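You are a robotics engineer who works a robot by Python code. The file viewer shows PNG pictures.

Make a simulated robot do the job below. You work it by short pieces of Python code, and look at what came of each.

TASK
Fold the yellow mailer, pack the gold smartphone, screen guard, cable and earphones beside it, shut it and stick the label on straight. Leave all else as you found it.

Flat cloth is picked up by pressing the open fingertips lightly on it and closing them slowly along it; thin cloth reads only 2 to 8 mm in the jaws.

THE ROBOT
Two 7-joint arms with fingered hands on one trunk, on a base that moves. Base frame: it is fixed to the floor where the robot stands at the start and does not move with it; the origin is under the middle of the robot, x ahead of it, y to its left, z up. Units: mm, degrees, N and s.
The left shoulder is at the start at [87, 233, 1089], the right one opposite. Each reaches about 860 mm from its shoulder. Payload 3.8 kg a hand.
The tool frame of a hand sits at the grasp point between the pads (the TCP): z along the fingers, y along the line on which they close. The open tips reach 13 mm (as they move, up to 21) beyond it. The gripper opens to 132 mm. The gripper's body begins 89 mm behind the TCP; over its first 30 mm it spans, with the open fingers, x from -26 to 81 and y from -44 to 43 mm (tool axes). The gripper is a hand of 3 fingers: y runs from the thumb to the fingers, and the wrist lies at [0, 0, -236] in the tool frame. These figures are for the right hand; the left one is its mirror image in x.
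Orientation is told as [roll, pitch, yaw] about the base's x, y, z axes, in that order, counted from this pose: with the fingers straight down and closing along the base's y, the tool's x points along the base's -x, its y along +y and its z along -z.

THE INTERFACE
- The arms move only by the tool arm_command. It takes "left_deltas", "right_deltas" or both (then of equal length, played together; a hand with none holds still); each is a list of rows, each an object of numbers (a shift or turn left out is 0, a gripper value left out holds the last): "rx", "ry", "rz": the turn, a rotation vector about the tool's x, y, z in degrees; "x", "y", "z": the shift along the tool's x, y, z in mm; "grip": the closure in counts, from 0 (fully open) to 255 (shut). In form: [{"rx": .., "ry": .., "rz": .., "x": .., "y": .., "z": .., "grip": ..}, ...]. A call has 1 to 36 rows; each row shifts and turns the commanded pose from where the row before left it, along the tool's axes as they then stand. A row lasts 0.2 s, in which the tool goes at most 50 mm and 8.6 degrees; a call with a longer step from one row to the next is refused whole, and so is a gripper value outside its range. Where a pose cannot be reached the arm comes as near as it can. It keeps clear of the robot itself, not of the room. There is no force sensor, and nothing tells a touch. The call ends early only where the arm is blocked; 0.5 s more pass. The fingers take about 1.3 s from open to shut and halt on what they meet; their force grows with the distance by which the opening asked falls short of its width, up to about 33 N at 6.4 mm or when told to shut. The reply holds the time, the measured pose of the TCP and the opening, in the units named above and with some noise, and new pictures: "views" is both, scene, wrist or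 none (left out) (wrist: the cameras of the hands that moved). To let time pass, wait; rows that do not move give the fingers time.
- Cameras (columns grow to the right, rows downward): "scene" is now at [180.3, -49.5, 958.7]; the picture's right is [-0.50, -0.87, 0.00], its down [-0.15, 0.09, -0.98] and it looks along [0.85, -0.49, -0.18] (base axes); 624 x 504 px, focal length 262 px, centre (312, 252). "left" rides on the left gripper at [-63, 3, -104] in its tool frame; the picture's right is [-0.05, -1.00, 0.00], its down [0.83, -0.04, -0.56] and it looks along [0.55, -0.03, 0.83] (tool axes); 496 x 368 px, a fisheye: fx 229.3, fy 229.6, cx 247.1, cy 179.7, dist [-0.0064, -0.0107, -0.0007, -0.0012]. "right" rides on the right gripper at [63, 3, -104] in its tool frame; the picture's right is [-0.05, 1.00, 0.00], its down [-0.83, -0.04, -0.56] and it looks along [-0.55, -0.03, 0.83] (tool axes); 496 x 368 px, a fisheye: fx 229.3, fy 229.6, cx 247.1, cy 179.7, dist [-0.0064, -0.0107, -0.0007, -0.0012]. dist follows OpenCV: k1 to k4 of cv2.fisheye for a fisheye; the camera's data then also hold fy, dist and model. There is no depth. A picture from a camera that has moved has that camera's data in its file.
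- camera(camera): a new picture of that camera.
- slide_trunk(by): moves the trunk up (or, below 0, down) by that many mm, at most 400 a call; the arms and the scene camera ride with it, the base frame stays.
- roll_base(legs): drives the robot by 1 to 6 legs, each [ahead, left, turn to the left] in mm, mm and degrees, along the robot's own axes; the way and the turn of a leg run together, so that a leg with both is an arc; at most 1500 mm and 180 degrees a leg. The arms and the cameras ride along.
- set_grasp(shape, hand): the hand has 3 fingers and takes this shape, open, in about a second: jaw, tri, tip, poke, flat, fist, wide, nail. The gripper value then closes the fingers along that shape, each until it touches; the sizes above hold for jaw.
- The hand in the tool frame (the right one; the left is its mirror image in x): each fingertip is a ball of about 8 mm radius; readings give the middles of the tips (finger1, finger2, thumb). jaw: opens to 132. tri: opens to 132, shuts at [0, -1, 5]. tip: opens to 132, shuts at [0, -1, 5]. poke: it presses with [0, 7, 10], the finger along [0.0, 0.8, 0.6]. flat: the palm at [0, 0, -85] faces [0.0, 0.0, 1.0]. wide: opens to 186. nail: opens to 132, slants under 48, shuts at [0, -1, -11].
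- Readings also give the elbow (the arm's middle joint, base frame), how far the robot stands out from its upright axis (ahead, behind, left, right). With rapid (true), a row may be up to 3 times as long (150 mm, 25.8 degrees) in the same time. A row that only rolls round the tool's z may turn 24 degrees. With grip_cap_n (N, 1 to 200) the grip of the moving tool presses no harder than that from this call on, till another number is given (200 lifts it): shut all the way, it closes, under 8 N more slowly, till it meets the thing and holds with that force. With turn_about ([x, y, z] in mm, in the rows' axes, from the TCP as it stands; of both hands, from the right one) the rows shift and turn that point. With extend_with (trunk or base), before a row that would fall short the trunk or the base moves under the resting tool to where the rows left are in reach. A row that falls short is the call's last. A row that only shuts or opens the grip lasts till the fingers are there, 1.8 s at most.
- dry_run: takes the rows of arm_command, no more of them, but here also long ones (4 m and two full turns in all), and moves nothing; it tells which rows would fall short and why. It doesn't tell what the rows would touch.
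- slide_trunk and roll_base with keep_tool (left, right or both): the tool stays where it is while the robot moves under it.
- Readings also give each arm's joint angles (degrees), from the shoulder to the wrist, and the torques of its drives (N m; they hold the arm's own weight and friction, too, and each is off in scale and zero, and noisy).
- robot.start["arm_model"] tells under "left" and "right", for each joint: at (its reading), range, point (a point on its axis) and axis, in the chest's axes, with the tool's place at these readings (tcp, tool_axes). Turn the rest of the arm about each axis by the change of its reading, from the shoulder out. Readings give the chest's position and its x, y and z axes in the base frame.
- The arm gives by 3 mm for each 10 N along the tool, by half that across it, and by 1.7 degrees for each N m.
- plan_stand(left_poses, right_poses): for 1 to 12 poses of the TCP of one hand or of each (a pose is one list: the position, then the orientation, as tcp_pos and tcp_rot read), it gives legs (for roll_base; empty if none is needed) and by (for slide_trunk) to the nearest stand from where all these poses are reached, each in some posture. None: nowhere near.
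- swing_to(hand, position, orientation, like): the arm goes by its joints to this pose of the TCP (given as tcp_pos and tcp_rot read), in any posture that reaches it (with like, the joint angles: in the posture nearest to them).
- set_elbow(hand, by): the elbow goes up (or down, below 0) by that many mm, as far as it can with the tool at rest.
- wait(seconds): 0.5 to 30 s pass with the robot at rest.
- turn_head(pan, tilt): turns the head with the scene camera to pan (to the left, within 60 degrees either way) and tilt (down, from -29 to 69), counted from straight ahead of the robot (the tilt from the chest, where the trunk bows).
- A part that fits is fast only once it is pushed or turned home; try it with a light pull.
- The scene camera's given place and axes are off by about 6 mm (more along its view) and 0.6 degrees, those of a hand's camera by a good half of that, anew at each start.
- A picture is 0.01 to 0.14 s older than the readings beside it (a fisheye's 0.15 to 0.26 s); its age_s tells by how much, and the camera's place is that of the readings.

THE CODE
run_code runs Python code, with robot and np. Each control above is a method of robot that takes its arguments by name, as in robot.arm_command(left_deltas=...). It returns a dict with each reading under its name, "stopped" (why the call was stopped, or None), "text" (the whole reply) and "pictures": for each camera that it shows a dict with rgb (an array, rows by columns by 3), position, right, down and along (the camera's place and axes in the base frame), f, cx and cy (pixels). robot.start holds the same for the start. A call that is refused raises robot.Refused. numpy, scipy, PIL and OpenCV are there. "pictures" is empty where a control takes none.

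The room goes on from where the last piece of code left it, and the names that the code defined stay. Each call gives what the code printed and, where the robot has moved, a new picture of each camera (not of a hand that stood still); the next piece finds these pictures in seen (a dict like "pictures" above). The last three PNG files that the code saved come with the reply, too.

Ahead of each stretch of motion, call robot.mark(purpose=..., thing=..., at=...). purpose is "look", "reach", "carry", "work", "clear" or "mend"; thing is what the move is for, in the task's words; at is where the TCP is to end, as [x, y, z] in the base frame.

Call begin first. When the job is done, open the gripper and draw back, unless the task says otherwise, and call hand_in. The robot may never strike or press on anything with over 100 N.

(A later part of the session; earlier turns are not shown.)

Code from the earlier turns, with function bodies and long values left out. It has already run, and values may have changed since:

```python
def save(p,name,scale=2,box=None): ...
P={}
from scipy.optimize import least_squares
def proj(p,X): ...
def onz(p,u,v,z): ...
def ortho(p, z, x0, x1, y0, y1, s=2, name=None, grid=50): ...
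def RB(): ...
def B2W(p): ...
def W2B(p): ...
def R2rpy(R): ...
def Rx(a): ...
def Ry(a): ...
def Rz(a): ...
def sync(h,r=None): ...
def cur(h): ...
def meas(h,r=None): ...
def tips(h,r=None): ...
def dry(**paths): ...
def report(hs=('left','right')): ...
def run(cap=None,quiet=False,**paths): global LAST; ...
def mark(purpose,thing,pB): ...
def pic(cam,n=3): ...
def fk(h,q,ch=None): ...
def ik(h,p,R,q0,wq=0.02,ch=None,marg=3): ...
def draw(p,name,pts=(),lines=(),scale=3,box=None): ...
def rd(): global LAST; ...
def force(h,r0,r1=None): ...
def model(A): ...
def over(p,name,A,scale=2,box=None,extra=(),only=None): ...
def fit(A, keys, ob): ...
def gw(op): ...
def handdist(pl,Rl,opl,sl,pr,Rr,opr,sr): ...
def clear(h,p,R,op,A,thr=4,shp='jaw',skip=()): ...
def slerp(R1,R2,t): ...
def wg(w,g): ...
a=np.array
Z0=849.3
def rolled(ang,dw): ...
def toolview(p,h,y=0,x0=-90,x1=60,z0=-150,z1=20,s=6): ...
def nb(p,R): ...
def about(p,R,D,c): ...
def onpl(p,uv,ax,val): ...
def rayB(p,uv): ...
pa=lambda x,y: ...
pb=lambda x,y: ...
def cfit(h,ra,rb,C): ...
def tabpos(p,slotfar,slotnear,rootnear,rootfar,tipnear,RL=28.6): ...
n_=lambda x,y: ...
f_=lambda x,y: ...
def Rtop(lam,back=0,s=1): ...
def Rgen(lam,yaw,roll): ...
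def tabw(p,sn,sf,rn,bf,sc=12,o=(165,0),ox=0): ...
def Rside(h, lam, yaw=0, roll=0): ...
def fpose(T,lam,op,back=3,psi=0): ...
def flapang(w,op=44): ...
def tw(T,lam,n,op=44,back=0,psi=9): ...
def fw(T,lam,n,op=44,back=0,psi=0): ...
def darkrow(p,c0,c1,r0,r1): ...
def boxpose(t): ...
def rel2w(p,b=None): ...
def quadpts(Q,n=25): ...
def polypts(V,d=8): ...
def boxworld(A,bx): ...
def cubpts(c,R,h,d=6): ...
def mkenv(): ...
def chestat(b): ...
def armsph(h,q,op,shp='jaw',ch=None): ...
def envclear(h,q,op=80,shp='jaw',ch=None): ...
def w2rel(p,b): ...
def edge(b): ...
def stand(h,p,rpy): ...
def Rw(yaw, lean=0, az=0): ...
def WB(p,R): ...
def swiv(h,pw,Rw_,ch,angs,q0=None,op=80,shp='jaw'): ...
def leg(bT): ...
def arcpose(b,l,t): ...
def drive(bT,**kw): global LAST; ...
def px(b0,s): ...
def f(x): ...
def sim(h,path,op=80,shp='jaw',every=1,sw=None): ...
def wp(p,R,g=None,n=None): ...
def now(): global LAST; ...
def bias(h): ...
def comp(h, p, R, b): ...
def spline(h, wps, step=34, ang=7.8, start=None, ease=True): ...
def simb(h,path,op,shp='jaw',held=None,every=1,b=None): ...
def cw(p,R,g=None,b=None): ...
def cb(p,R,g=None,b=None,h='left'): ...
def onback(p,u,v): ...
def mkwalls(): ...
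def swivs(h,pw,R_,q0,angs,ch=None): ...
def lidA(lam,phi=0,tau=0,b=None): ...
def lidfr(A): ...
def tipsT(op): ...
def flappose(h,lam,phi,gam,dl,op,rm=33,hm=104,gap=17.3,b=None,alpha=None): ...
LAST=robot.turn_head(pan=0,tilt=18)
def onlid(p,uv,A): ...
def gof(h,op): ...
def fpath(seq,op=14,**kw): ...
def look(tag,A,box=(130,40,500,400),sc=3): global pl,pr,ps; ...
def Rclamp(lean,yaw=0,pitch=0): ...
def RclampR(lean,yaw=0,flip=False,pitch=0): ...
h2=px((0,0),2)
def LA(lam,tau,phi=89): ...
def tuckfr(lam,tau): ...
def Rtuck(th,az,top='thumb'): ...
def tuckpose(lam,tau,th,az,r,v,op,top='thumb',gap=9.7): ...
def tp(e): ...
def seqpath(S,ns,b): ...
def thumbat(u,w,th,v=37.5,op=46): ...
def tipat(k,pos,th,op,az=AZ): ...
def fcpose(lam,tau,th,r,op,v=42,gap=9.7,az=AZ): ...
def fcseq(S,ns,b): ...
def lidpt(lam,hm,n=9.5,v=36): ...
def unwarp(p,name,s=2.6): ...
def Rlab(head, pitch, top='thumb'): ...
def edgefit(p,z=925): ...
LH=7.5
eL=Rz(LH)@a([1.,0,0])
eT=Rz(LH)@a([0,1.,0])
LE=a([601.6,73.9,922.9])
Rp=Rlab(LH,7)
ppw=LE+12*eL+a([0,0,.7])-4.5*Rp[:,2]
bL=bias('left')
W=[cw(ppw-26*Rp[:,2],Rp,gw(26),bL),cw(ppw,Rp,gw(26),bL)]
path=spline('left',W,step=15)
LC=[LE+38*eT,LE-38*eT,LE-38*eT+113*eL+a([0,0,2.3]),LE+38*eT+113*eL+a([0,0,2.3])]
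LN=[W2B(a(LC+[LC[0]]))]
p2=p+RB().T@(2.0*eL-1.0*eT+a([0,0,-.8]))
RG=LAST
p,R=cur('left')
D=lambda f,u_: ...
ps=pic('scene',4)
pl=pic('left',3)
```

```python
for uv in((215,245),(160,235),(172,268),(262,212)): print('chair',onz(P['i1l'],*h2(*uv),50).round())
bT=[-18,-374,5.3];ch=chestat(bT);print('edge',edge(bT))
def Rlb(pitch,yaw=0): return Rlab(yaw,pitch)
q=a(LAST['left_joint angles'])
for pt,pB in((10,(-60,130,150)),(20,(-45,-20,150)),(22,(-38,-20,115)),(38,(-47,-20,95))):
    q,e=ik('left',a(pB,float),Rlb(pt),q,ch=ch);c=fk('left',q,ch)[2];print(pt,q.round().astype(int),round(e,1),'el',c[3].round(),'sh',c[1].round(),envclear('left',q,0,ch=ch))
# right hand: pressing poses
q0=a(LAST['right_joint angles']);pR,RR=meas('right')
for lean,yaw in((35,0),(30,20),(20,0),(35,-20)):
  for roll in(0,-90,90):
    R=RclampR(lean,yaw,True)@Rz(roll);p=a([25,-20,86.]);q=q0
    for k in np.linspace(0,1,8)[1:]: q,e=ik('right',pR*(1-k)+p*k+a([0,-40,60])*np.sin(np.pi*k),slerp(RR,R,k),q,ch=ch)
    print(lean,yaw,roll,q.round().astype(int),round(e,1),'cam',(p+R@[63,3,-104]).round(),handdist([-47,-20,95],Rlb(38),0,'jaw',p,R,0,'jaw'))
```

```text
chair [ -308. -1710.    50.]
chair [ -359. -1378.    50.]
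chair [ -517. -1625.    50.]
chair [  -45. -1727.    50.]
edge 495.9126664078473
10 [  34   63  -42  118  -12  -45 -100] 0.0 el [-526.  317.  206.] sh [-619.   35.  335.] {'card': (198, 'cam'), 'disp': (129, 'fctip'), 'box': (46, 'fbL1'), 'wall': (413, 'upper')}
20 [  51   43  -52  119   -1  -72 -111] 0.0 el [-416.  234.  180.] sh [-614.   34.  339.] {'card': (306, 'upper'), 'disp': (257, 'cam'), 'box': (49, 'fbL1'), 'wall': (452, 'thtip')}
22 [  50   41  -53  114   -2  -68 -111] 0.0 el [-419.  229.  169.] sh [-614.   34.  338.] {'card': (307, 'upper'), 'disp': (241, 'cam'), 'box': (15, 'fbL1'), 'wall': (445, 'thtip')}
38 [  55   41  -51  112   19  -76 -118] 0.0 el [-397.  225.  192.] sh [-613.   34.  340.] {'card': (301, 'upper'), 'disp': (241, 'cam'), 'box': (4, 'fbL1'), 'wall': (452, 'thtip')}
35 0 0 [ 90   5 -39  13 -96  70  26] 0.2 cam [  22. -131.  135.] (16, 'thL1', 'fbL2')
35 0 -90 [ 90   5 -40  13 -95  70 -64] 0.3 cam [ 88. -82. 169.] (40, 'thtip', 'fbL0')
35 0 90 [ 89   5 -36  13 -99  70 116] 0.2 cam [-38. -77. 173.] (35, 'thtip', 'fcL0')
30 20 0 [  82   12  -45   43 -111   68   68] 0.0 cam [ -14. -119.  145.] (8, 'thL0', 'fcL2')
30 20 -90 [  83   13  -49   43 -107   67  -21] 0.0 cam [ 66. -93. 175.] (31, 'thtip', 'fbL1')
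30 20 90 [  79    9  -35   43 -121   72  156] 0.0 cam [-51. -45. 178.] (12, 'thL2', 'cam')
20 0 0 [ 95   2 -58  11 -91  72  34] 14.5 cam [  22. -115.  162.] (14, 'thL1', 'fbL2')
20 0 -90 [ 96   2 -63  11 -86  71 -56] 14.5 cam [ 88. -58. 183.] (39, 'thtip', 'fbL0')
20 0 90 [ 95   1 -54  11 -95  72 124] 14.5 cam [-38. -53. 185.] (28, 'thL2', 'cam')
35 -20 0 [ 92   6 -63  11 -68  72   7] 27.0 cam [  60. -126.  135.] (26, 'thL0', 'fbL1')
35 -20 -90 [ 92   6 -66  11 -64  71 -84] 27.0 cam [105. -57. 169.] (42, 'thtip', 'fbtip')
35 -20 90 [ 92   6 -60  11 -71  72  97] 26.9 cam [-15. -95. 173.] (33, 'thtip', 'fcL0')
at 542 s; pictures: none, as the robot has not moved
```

```python
bT=[51,-394,5.3];ch=chestat(bT);bR=bias('right');bL=bias('left');pR,RR=meas('right');pL,RL=meas('left')
Rpr=RclampR(30,25,True)@Rz(-80);hov=a([25,-115,165.])
W=[(pR-42*RR[:,2],RR,gw(174)),(a([0,-165,120.]),slerp(RR,Rpr,.35),gw(100)),(hov,Rpr,255)]
pr_=spline('right',[cb(*w,bR,'right') for w in W],step=24)
A=LA(90,90,89)
for p,R,g in pr_[:7]: print((p+bR[0]).round(),round(186*(1-g/255)),clear('right',p+bR[0],bR[1]@R,186*(1-g/255),A,thr=8),clear('right',p+bR[0],bR[1]@R,174,A,thr=8))
simb('right',pr_,60,every=4,b=bR)
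q=ik('right',hov,Rpr,[70,25,-40,70,-100,67,-20])[0];print(q.round(),ik('right',hov,Rpr,q,ch=ch)[0].round(),ik('right',a([35,-20,85.]),Rpr,q,ch=ch))
pl_=spline('left',[cb(a([-28,280,128.]),Rlb(8,10),255,bL,'left'),cb(a([-42,215,152.]),Rlb(12,3),255,bL,'left')],step=10)
simb('left',pl_,0,every=4,b=bL);d=dry(left=pl_,right=pr_);print(len(pl_),len(pr_))
```

```text
[  -2. -121.   49.] 174 {} {}
[  -2. -142.   63.] 174 {} {}
[  -2. -153.   81.] 100 {} {}
[  -1. -161.  102.] 100 {} {}
[  -0. -165.  119.] 100 {} {}
[   2. -164.  131.] 0 {} {}
[   5. -159.  142.] 0 {} {}
0 [ 577 -339  899] [ 38  41 -23  87 -82  67  30] 0.0 el [ 296 -674  988] {'card': (487, 'fbtip'), 'disp': (348, 'thtip'), 'box': (-4, 'fbtip'), 'wall': (387, 'thL2')} 
4 [ 575 -383  968] [ 45  51 -22  94 -85  77  23] 0.0 el [ 316 -705 1045] {'card': (541, 'fbtip'), 'disp': (387, 'thtip'), 'box': (53, 'fbtip'), 'wall': (394, 'thL2')} 
8 [ 592 -359 1008] [ 59  51 -30  99 -97  83  13] 0.0 el [ 360 -681 1094] {'card': (507, 'thtip'), 'disp': (359, 'thtip'), 'box': (67, 'fbtip'), 'wall': (388, 'thL1')} 
10 [ 604 -335 1014] [  64   48  -35   99 -104   84    9] 0.0 el [ 378 -659 1107] {'card': (479, 'thL1'), 'disp': (333, 'thtip'), 'box': (63, 'fbtip'), 'wall': (380, 'thL1')} 
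[  64.   49.  -36.   99. -103.   83.    9.] [  75.   32.  -44.   87. -111.   82.   15.] (array([  76.3,   15.8,  -49.9,   66.3, -118.5,   71. ,   11.6]), np.float64(0.009853798092216997))
0 [596  73 954] [ 23  57 -38 116 -29 -51 -93] 0.0 el [ 131  231 1008] {'card': (55, 'cam'), 'disp': (8, 'fcL0'), 'box': (119, 'block'), 'wall': (328, 'upper')} 
4 [579  56 984] [ 24  62 -37 124 -20 -53 -97] 0.0 el [ 131  246 1034] {'card': (85, 'cam'), 'disp': (43, 'fcL0'), 'box': (128, 'fbL2'), 'wall': (313, 'upper')} 
8 [ 567   18 1000] [  28   63  -39  129  -14  -56 -101] 0.0 el [ 144  248 1045] {'card': (115, 'cam'), 'disp': (65, 'fctip'), 'box': (102, 'fbL2'), 'wall': (312, 'upper')} 
10 [ 564   -1 1001] [  30   62  -41  131  -12  -58 -103] 0.0 el [ 153  244 1042] {'card': (128, 'cam'), 'disp': (71, 'fctip'), 'box': (88, 'fbL2'), 'wall': (318, 'upper')} 
every row is in reach
left fingertips at the last pose, as now bent (base frame): [[567.0, 10.0, 991.0], [566.0, -14.0, 991.0], [566.0, -2.0, 1003.0]]
right fingertips at the last pose, as now bent (base frame): [[557.0, -408.0, 975.0], [538.0, -393.0, 978.0], [657.0, -278.0, 1071.0]]
11 11
at 542 s; pictures: scene
```

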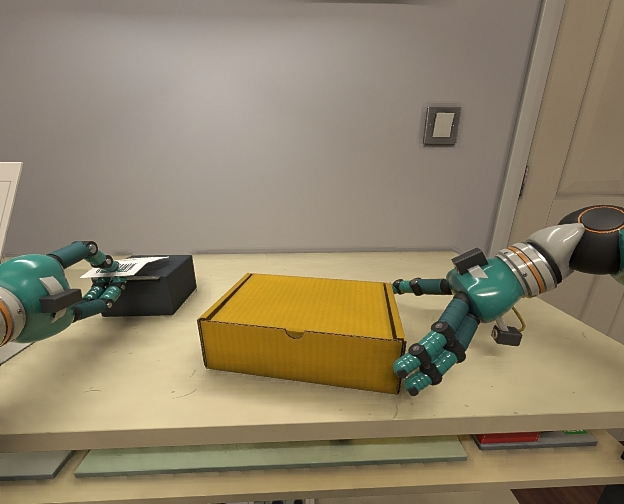

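```python
mark('carry','label',[-47,-20,95])
r=run(left=pl_,right=pr_,quiet=True)
ps=pic('scene',2);save(ps,'a.png',4,(0,150,300,360))
drive(bT,keep_tool='right');sync('left');rd();report()
ps=pic('scene',4);pl=pic('left',3);pr=pic('right',3);P['m1s_'],P['m1l_'],P['m1r_']=ps,pl,pr
over(ps,'s.png',A,3,(0,120,380,400),only=('lid','f','oR'));over(pr,'r.png',A,2,only=('lid','f','oR','b'))
```

```text
None [56.9, -393.7, 5.3] edge 424
left at [-44.4  89.9 149.5] err [-0.   0.2 -0.1] rot [0. 0. 0.] w 0.0 q [  30   62  -41  131  -12  -58 -103] 
   tips [[-40.5, 101.8, 140.0], [-39.6, 78.4, 140.5], [-41.1, 89.4, 152.7]]
right at [  24.6 -116.   165.4] err [ 1.  -1.1  5.5] rot [ 0.1 -0.6 -0.3] w 0.0 q [  75   32  -43   87 -111   82   16] 
   tips [[35.1, -121.5, 160.8], [15.5, -108.2, 163.8], [25.8, -114.0, 165.4]]
at 550 s; pictures: scene, right, left, a.png, s.png, r.png
```

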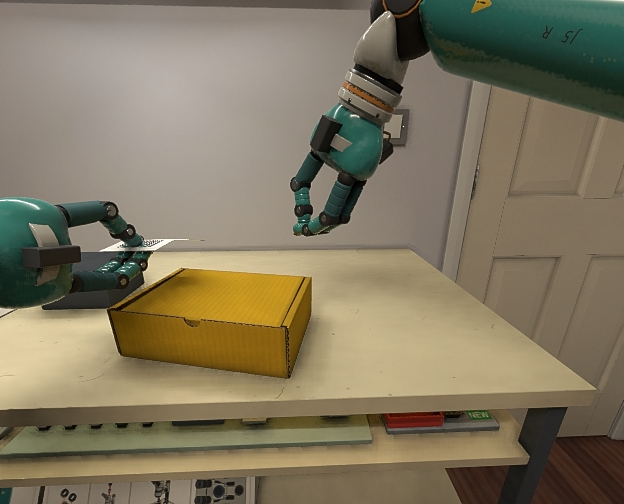

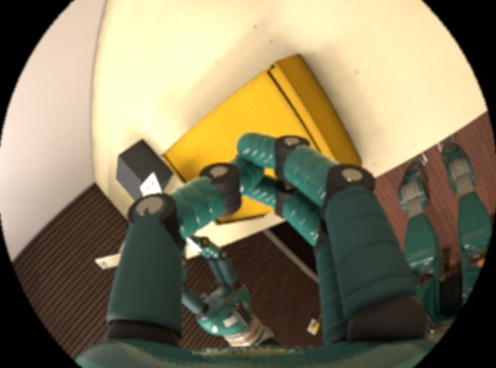

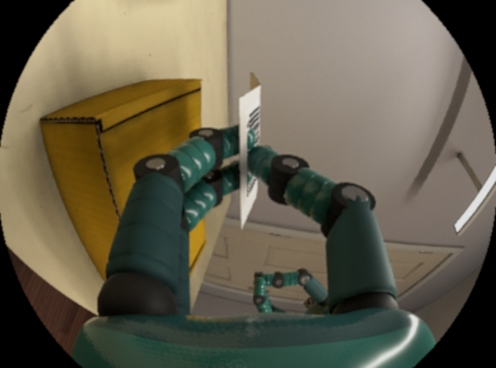

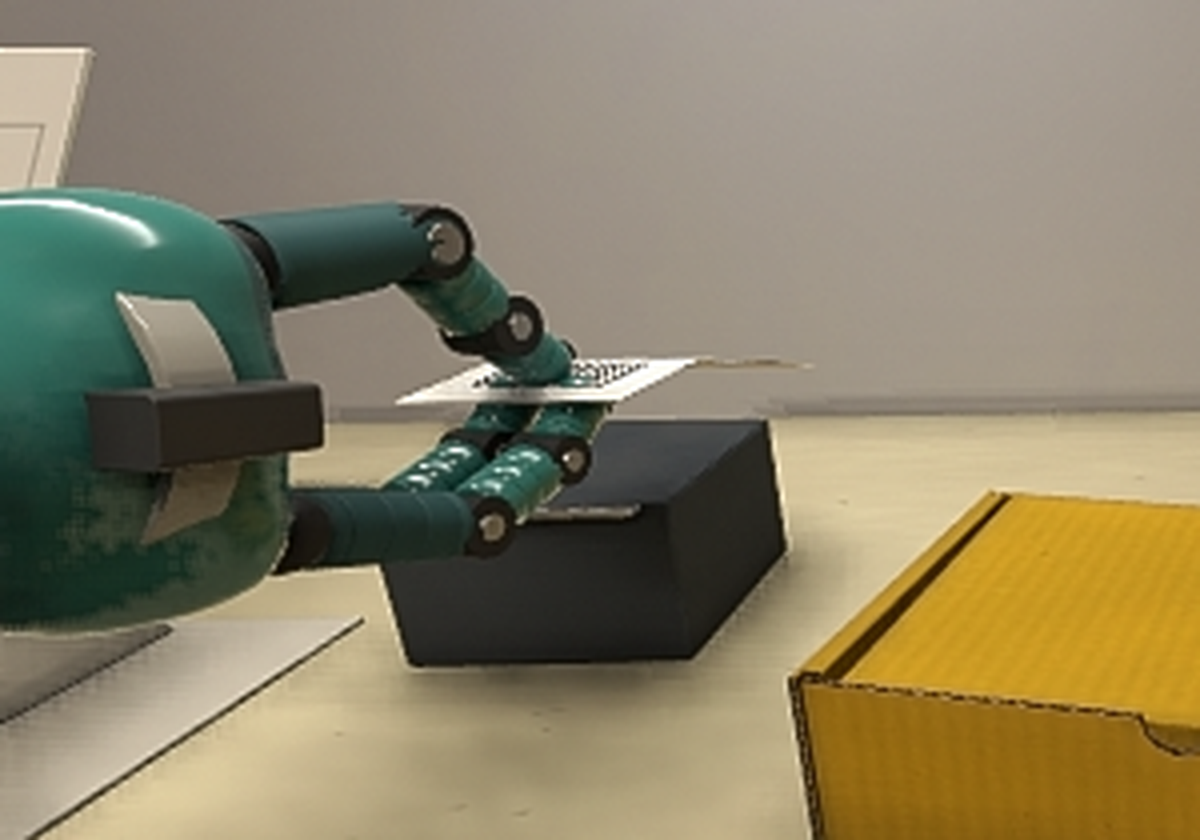

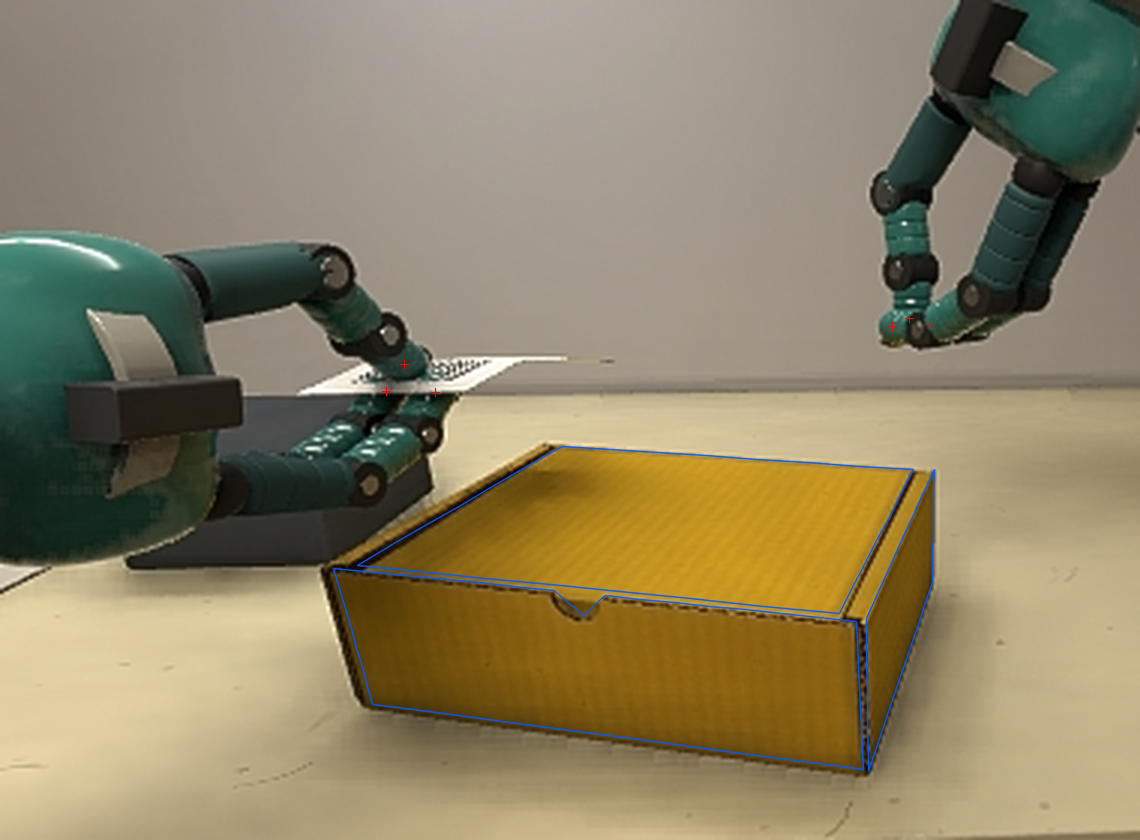

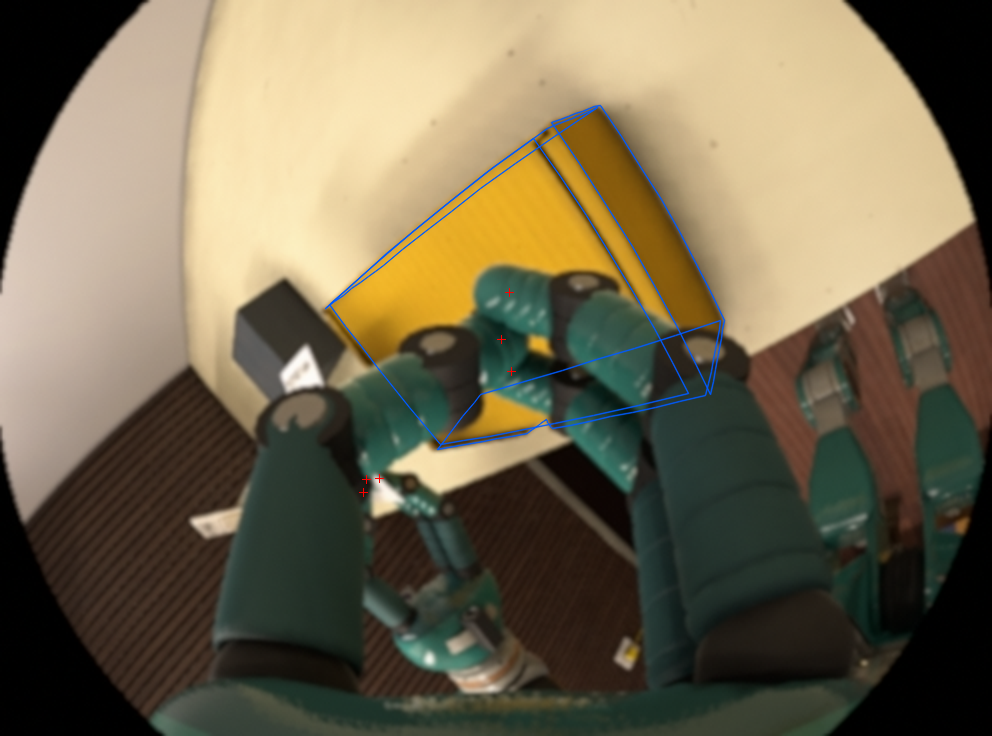

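```python
ps=pic('scene',8);pl=pic('left',6);P['m1s_'],P['m1l_']=ps,pl
save(ps,'a.png',10,(92,220,212,270));save(pl,'b.png',6,(205,60,305,240))
```

```text
at 550 s; pictures: a.png, b.png
```

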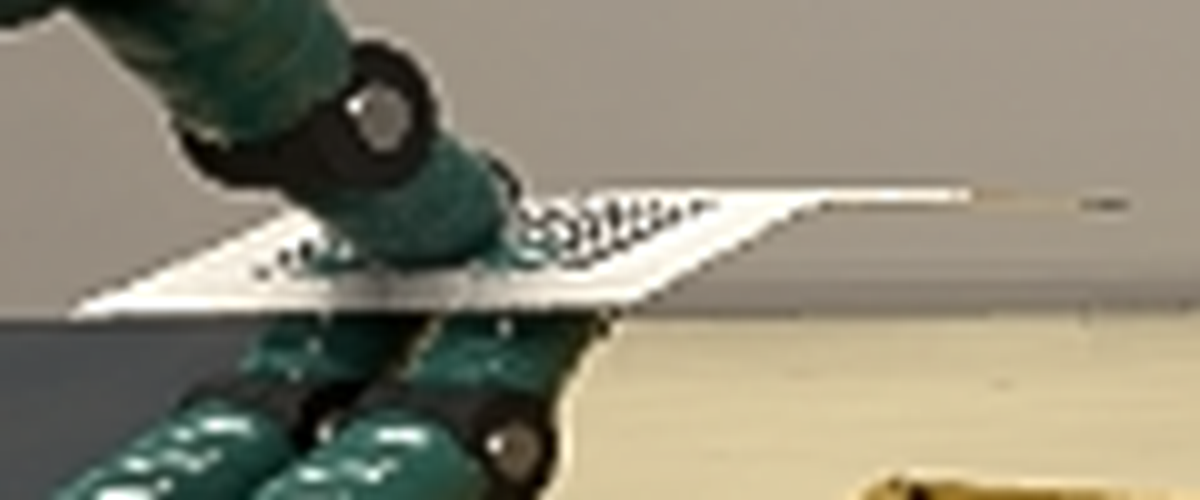

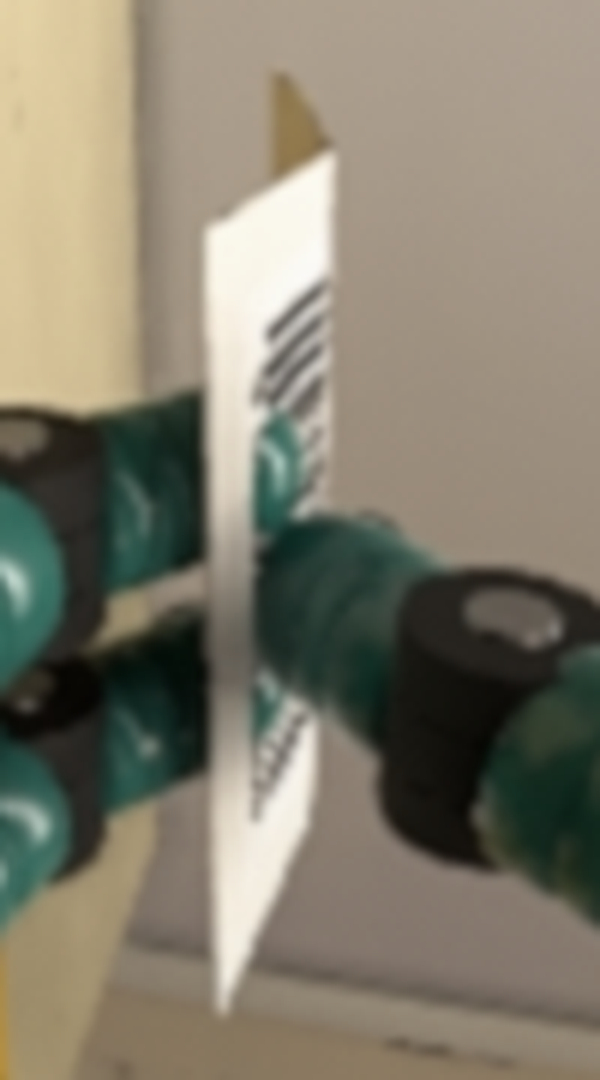

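```python
SL=113/3
def labpts(x,p,R):
    # x: dz,dx,dy, yaw, roll, tilt, bend1, bend2 ; label frame: e1 along the hand's z, e2 left, e3 up
    E=np.stack([R[:,2],-R[:,0],-R[:,1]],1);O=p+E@x[:3];M=E@Rz(x[3])@Rx(x[4]);c=O;an=x[5];out=[c]
    for b_ in(0,x[6],x[7]):
        an+=b_;c=c+SL*M@a([np.cos(np.radians(an)),0,-np.sin(np.radians(an))]);out.append(c)
    out=a(out);return out+38*M[:,1],out-38*M[:,1],out   # left edge, right edge, middle
sa=px((92,220),10);la=px((205,60),6);pL,RL=meas('left')
obs=[(ps,0,0,sa(66,318)),(ps,1,0,sa(632,303)),(ps,1,1,sa(815,205)),(ps,1,2,sa(975,197)),(ps,1,3,sa(1132,206)),(pl,0,0,la(205,228)),(pl,1,0,la(221,1018)),(pl,0,1,la(335,149)),(pl,1,1,la(310,825)),(pl,0,3,la(272,68))]
f=lambda x:np.concatenate([proj(p,B2W(labpts(x,pL,RL)[s][i]))-uv for p,s,i,uv in obs])
s=least_squares(f,[-8,0,0,0,0,-10,15,5.]);XL=s.x;print(XL.round(1),s.fun.round(1));print(labpts(XL,pL,RL)[2].round(1),'hand pitch',np.degrees(-np.arcsin(RL[2,2])).round(1),'yaw',np.degrees(np.arctan2(RL[1,2],RL[0,2])).round(1))
```

```text
[-11.2   0.6  -6.7  -1.1  -2.2 -17.3  20.    1.4] [-0.9 -0.9 -1.7  0.3 -0.7 -0.8  0.4  0.  -1.3 -0.3  0.1  1.1 -0.9 -0.5 -0.5  1.6  0.5 -3.5 -0.2  2.2]
[[-56.8  89.8 145.3]
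 [-19.3  91.5 148.7]
 [ 17.1  92.6 139.1]
 [ 53.2  93.7 128.5]] hand pitch 12.1 yaw 2.9
at 550 s; pictures: none, as the robot has not moved
```

```python
bL=bias('left');ph=a([-35.2,-20,124.]);Rh=Rlb(24,.4)
path=spline('left',[cb(a([-39,25,143.]),Rlb(18,1.5),255,bL,'left'),cb(ph,Rh,255,bL,'left')],step=15)
simb('left',path,0,every=3,b=bL);print(handdist(ph,Rh,0,'jaw',*meas('right'),0,'jaw'),min(labpts(XL,p,R)[2][:,2].min() for p,R,g in path));d=dry(left=path)
if 'every row' in d['text']:
    r=run(left=path,quiet=True);rd();report(['left'])
    ps=pic('scene',8);pl=pic('left',4);pr=pic('right',4);P['m2s_'],P['m2l_'],P['m2r_']=ps,pl,pr
    Le,Re,Mi=labpts(XL,*meas('left'));LN=[np.vstack([Le,Re[::-1],Le[:1]])];TG=a([[-56.5,18,73.3],[56.5,18,73.3],[56.5,-58,73.3],[-56.5,-58,73.3],[-56.5,18,73.3]])
    draw(ps,'s.png',[],LN+[TG],5,(95,220,325,390));draw(pr,'r.png',[],LN+[TG],4,(130,40,400,260));draw(pl,'l.png',[],LN+[TG],3,(60,20,340,300))
```

```text
0 [ 552 -134  999] [  31   61  -42  131  -11  -60 -104] 0.0 el [ 147  116 1037] {'card': (244, 'cam'), 'disp': (166, 'fctip'), 'box': (42, 'fbL1'), 'wall': (430, 'thtip')} 
3 [ 552 -183  994] [  37   54  -46  132   -6  -69 -109] 0.0 el [ 185   90 1023] {'card': (286, 'cam'), 'disp': (207, 'fctip'), 'box': (40, 'fbL1'), 'wall': (436, 'thtip')} 
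6 [ 552 -228  977] [  43   47  -49  130   -1  -76 -112] 0.0 el [ 219   57 1011] {'card': (274, 'upper'), 'disp': (240, 'cam'), 'box': (29, 'fbL1'), 'wall': (441, 'thtip')} 
7 [ 552 -236  973] [  43   46  -50  129   -1  -77 -113] 0.0 el [ 224   51 1009] {'card': (271, 'upper'), 'disp': (244, 'cam'), 'box': (25, 'fcL1'), 'wall': (442, 'thtip')} 
(87, 'fbtip', 'fbtip') 83.42762869633196
every row is in reach
left fingertips at the last pose, as now bent (base frame): [[556.0, -224.0, 970.0], [554.0, -248.0, 970.0], [556.0, -236.0, 982.0]]
left at [-34.5 -19.9 129.6] err [0.7 0.3 5.5] rot [ 0.1 -0.4  0.1] w 0.0 q [  44   46  -50  129   -1  -77 -112] 
   tips [[-32.0, -8.1, 119.5], [-32.0, -31.5, 119.9], [-30.6, -20.5, 132.0]]
at 553 s; pictures: scene, left, s.png, r.png, l.png
```

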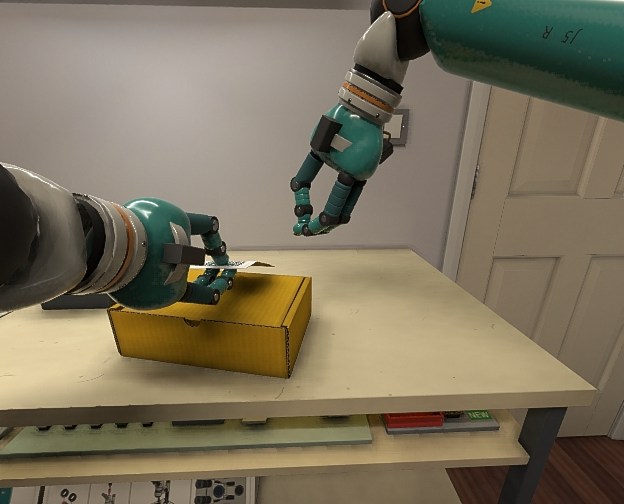

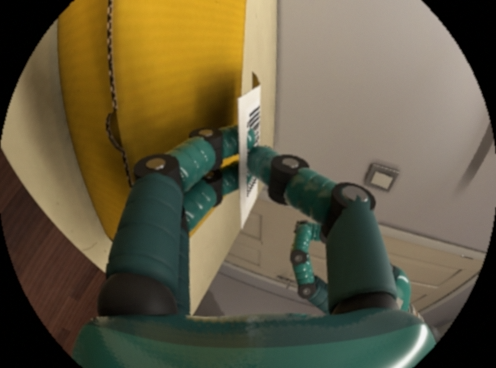

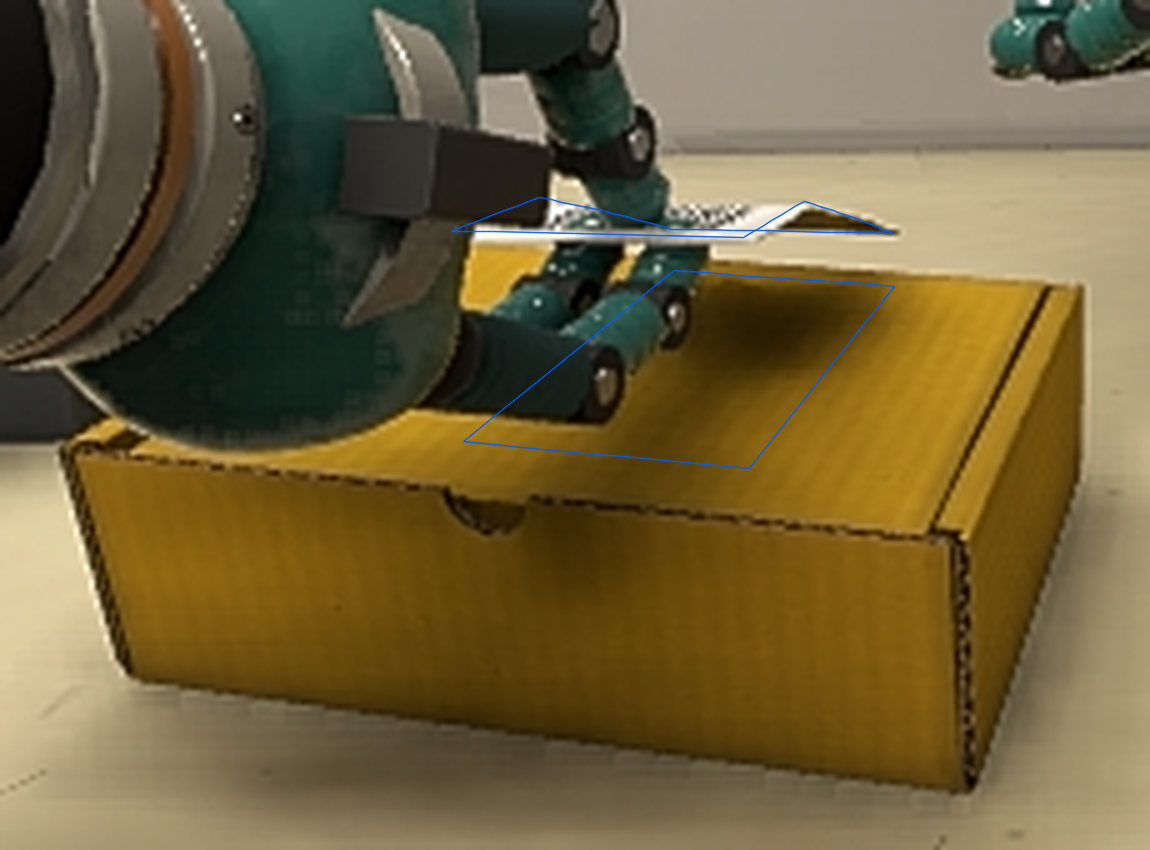

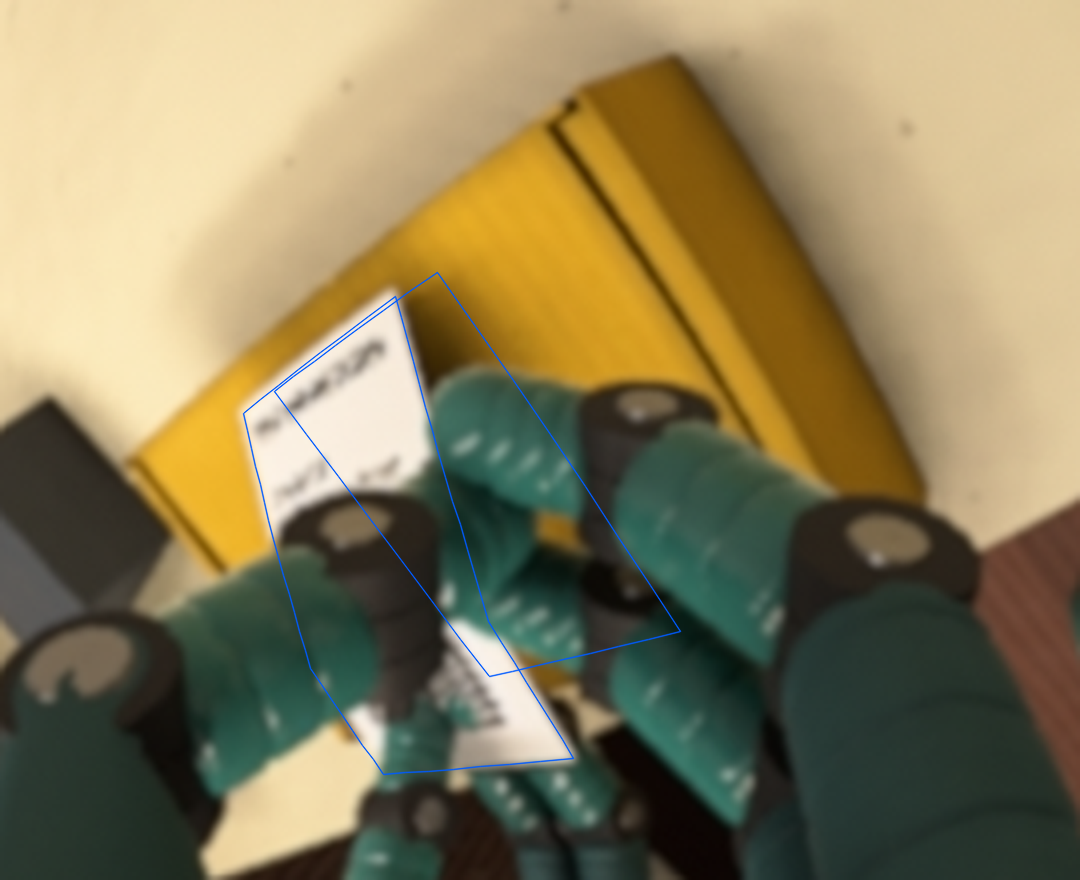

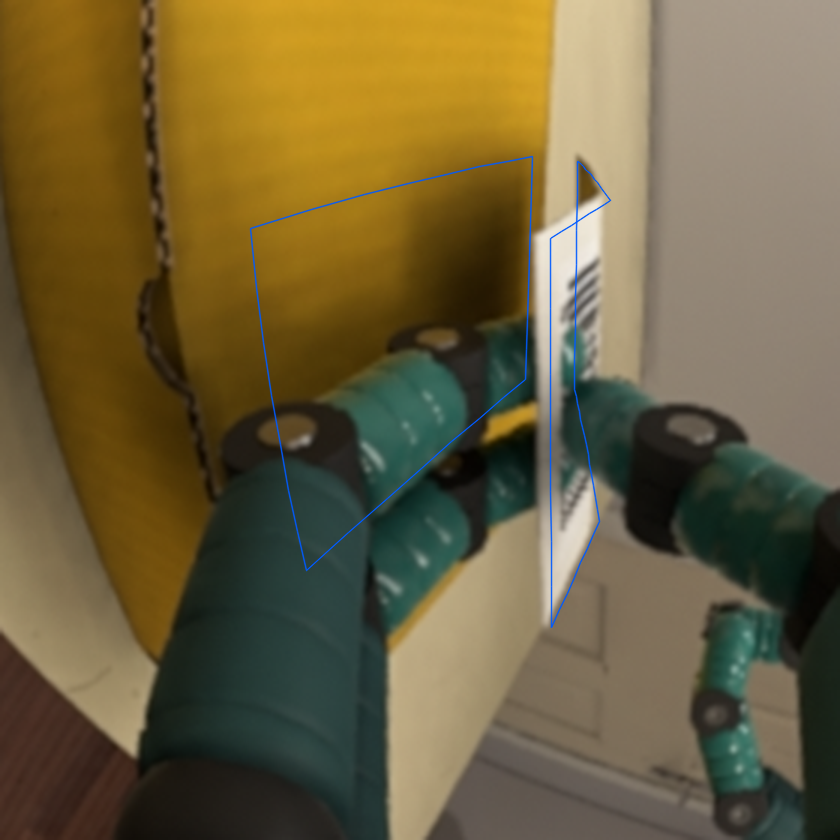

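```python
r4=px((130,40),4);s5=px((95,220),5);l3=px((60,20),3);pL,RL=meas('left')
obs=[(pr,0,3,r4(243,411)),(pr,1,3,r4(394,287)),(pr,1,0,r4(577,762)),(ps,1,0,s5(757,241)),(ps,1,1,s5(808,206)),(ps,1,3,s5(901,232)),(pl,0,0,l3(534,233)),(pl,1,0,l3(545,630)),(pl,0,1,l3(604,196)),(pl,0,3,l3(578,154))]
f=lambda x:np.concatenate([proj(p,B2W(labpts(x,pL,RL)[s][i]))-uv for p,s,i,uv in obs])
s=least_squares(f,XL);XL2=s.x;print(XL2.round(1),s.fun.round(1));Le,Re,Mi=labpts(XL2,pL,RL);print(Mi.round(1),Le[3].round(1),Re[3].round(1))
print('label yaw: long',np.degrees(np.arctan2(*(Mi[3]-Mi[0])[[1,0]])).round(2),'far edge',np.degrees(np.arctan2(-(Le[3]-Re[3])[0],(Le[3]-Re[3])[1])).round(2))
ob=[(ps,'base',(-73,117),s5(126,676)),(ps,'base',(-73,-117),s5(970,791)),(ps,'oR',(71,-72),s5(968,535)),(ps,'oR',(71,72),s5(1083,286)),(ps,'oL',(71,72),s5(61,450)),(pr,'lid',(0,-106),r4(549,124)),(pr,'lid',(0,106),r4(135,459)),(pr,'base',(72,-117),r4(676,54))]
for k,pt in(('oR',(71,-72)),('oL',(71,72))): print(k,(model(A)[1][k]@[*pt,0,1]).round())
Ab=fit(LA(90,90,89),['u','v','th'],ob)
for nm,p_,z_ in(('r',pr,73.3),):
    im=ortho(p_,Z0+73.3,490,690,-360,-80,s=4,name='a.png',grid=0)
ortho(ps,Z0+73.3,490,690,-360,-80,s=4,name='b.png',grid=0);
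```

```text
[-10.7   0.5  -8.3  -1.2  -2.9 -17.9  20.3   0. ] [-0.1  0.  -0.5  1.8 -0.4 -2.  -2.7  0.2 -0.8 -0.4 -1.5 -0.2  0.7  1.3  0.1 -1.7 -0.7  1.  -0.5  2.2]
[[-47.6 -19.4 126.3]
 [-10.1 -19.3 122.6]
 [ 23.8 -19.8 106.1]
 [ 57.6 -20.4  89.6]] [57.3 17.6 87.6] [ 58.  -58.3  91.6]
label yaw: long -0.51 far edge 0.54
oR [ -72. -117.   73.    1.]
oL [-72. 118.  73.   1.]
{'u': -1.3, 'v': 0.9, 'th': 0.1} res [-0.8  0.7  0.5  0.3 -0.9 -0.6 -1.  -1.  -0.6 -1.6 -0.1 -0.6  1.2 -1.2  2.  -0.5]
at 553 s; pictures: a.png, b.png
```

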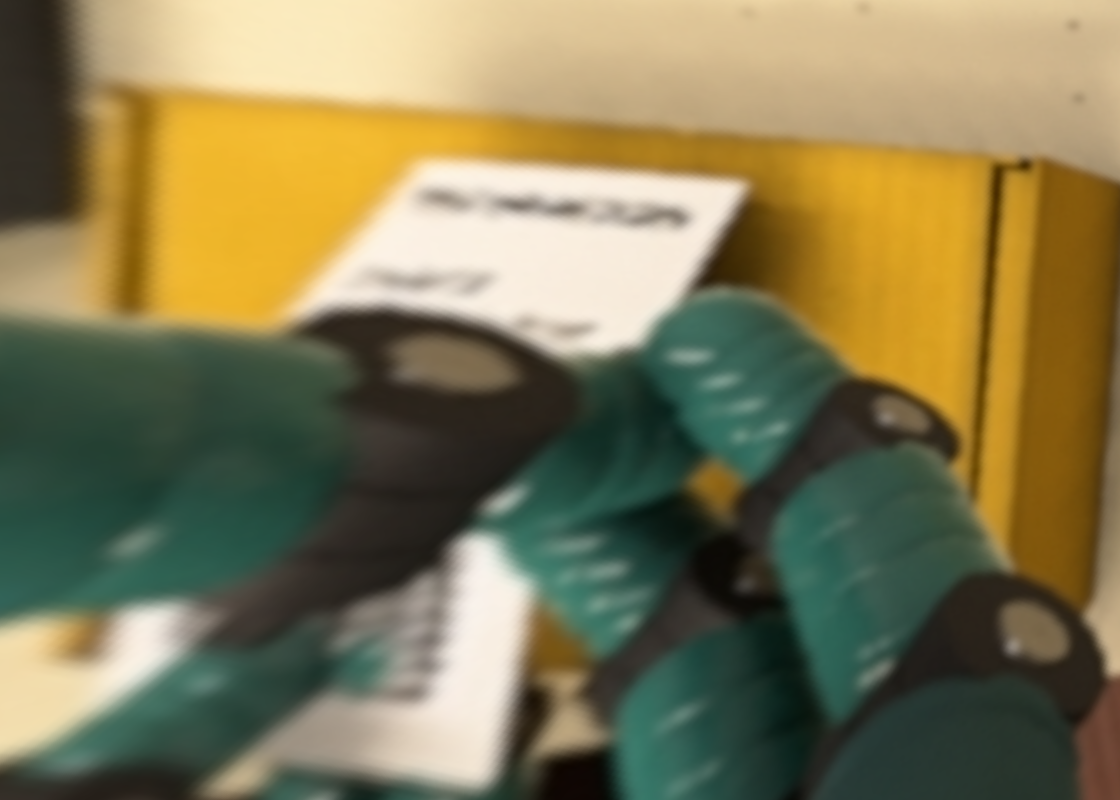

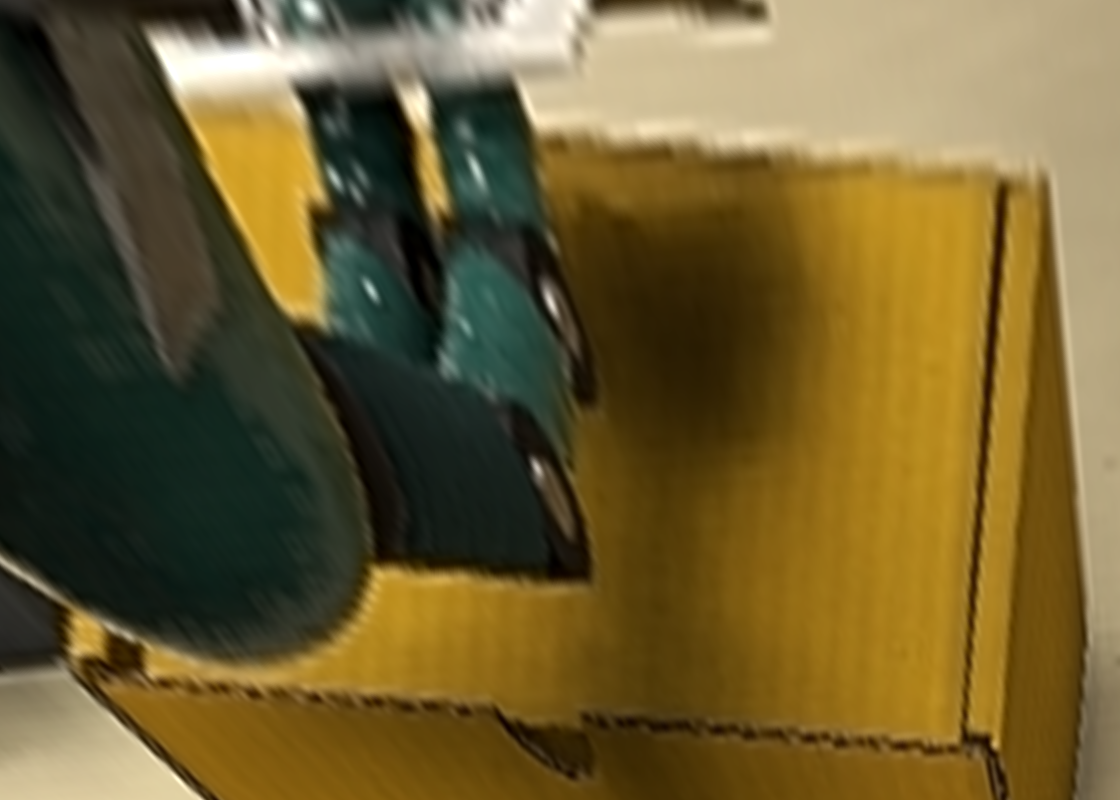

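```python
bL=bias('left');bR=bias('right');pL,RL=meas('left');Cx=Rz(-.4)@Rx(2.6)
def Rlay(P_): return Ry(P_-24.)@Cx@RL
W=[(a([-36.6,-20.6,121.]),Rlay(24)),(a([-36.9,-20.6,113.5]),Rlay(24.5)),(a([-37.6,-20.5,109.]),Rlay(29.5)),(a([-38.6,-20.3,105.]),Rlay(35)),(a([-39.4,-20.2,101.8]),Rlay(40))]
A=Ab
for p,R in W:
    Le,Re,Mi=labpts(XL2,p,R);print(Le[3].round(1),Re[3].round(1),Mi[0].round(1),clear('left',p,R,0,A,thr=8))
Rpr=RclampR(23,25,True)@Rz(-80);TR=tipsT(0)@Rpr.T;print(TR.round(1));k_=TR[:,2].argmin()
def press(u,v,w): return a([u,v,w])-TR[k_]
pp=press(38,-19,82.5);print(pp,ik('right',pp,Rpr,LAST['right_joint angles']),handdist(*W[-1],0,'jaw',pp,Rpr,0,'jaw'),handdist(*W[-1],0,'jaw',press(10,-19,82.5),Rpr,0,'jaw'),clear('right',pp,Rpr,0,A,thr=6))
```

```text
[55.4 18.1 80.8] [ 55.6 -57.9  81.3] [-49.7 -19.9 117.7] {}
[54.7 18.1 72.5] [ 54.9 -57.9  73. ] [-50.1 -19.9 110.3] {}
[50.1 18.2 60.1] [ 50.3 -57.8  60.6] [-51.  -19.8 107. ] {}
[44.  18.4 47.9] [ 44.3 -57.6  48.4] [-52.1 -19.6 104.3] {}
[37.9 18.5 37.8] [ 38.3 -57.5  38.2] [-52.9 -19.5 102.3] {}
[[  5.1   7.6  -0.5]
 [  6.4 -10.9  -8.5]
 [-13.4   2.5  -6.9]]
[31.6 -8.1 91. ] (array([  82.8,   10.5,  -50.8,   55.1, -115.7,   76.3,    9. ]), np.float64(0.013542233131184099)) (16, 'thtip', 'fbL1') (-7, 'thtip', 'fbL1') {'fctip:lid': 2, 'fcL0:lid': 5, 'fbtip:lid': 3}
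at 553 s; pictures: none, as the robot has not moved
```

```python
pl_=[cb(p,R,255,bL,'left') for p,R in W]
pr_=spline('right',[cb(pp+a([2,-45,52]),slerp(meas('right')[1],Rpr,.7),255,bR,'right'),cb(pp+a([1,-6,21]),Rpr,255,bR,'right')],step=18)
pl_=pl_+[pl_[-1]]*max(0,len(pr_)-len(pl_))
print([handdist(l[0]+bL[0],l[1],0,'jaw',r_[0]+bR[0],r_[1],0,'jaw')[0] for l,r_ in zip(pl_,pr_)]);d=dry(left=pl_,right=pr_)
if 'every row' in d['text']:
    mark('carry','label (lay it on the lid)',W[-1][0]);r=run(left=pl_,right=pr_,quiet=True);rd();report()
    ps=pic('scene',6);pl=pic('left',4);pr=pic('right',4);P['m3s_'],P['m3l_'],P['m3r_']=ps,pl,pr;TG=TG+a([-1.3,.9,0])
    draw(ps,'s.png',[],[TG],5,(95,220,325,390));draw(pr,'r.png',[],[TG],2);draw(pl,'l.png',[],[TG],3,(60,20,340,300))
```

```text
[81, 68, 57, 47, 36, 27, 22]
every row is in reach
left fingertips at the last pose, as now bent (base frame): [[548.0, -224.0, 942.0], [546.0, -247.0, 941.0], [552.0, -236.0, 953.0]]
right fingertips at the last pose, as now bent (base frame): [[631.0, -242.0, 963.0], [612.0, -227.0, 966.0], [623.0, -233.0, 968.0]]
left at [-40.1 -20.4 101.6] err [-0.   0.1  5.3] rot [ 0.1 -0.3 -0.1] w 0.0 q [  50   45  -49  125   20  -85 -118] 
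   tips [[-40.3, -8.3, 91.7], [-40.7, -31.7, 91.2], [-35.7, -21.3, 102.8]]
right at [ 34.8 -14.3 119.3] err [ 3.3 -1.4 12.7] rot [ 0.2 -0.9 -0.5] w 0.0 q [  85   13  -51   58 -114   78   10] 
   tips [[45.2, -20.3, 114.8], [25.6, -6.7, 117.3], [36.0, -12.3, 119.0]]
at 555 s; pictures: scene, right, left, s.png, r.png, l.png
```

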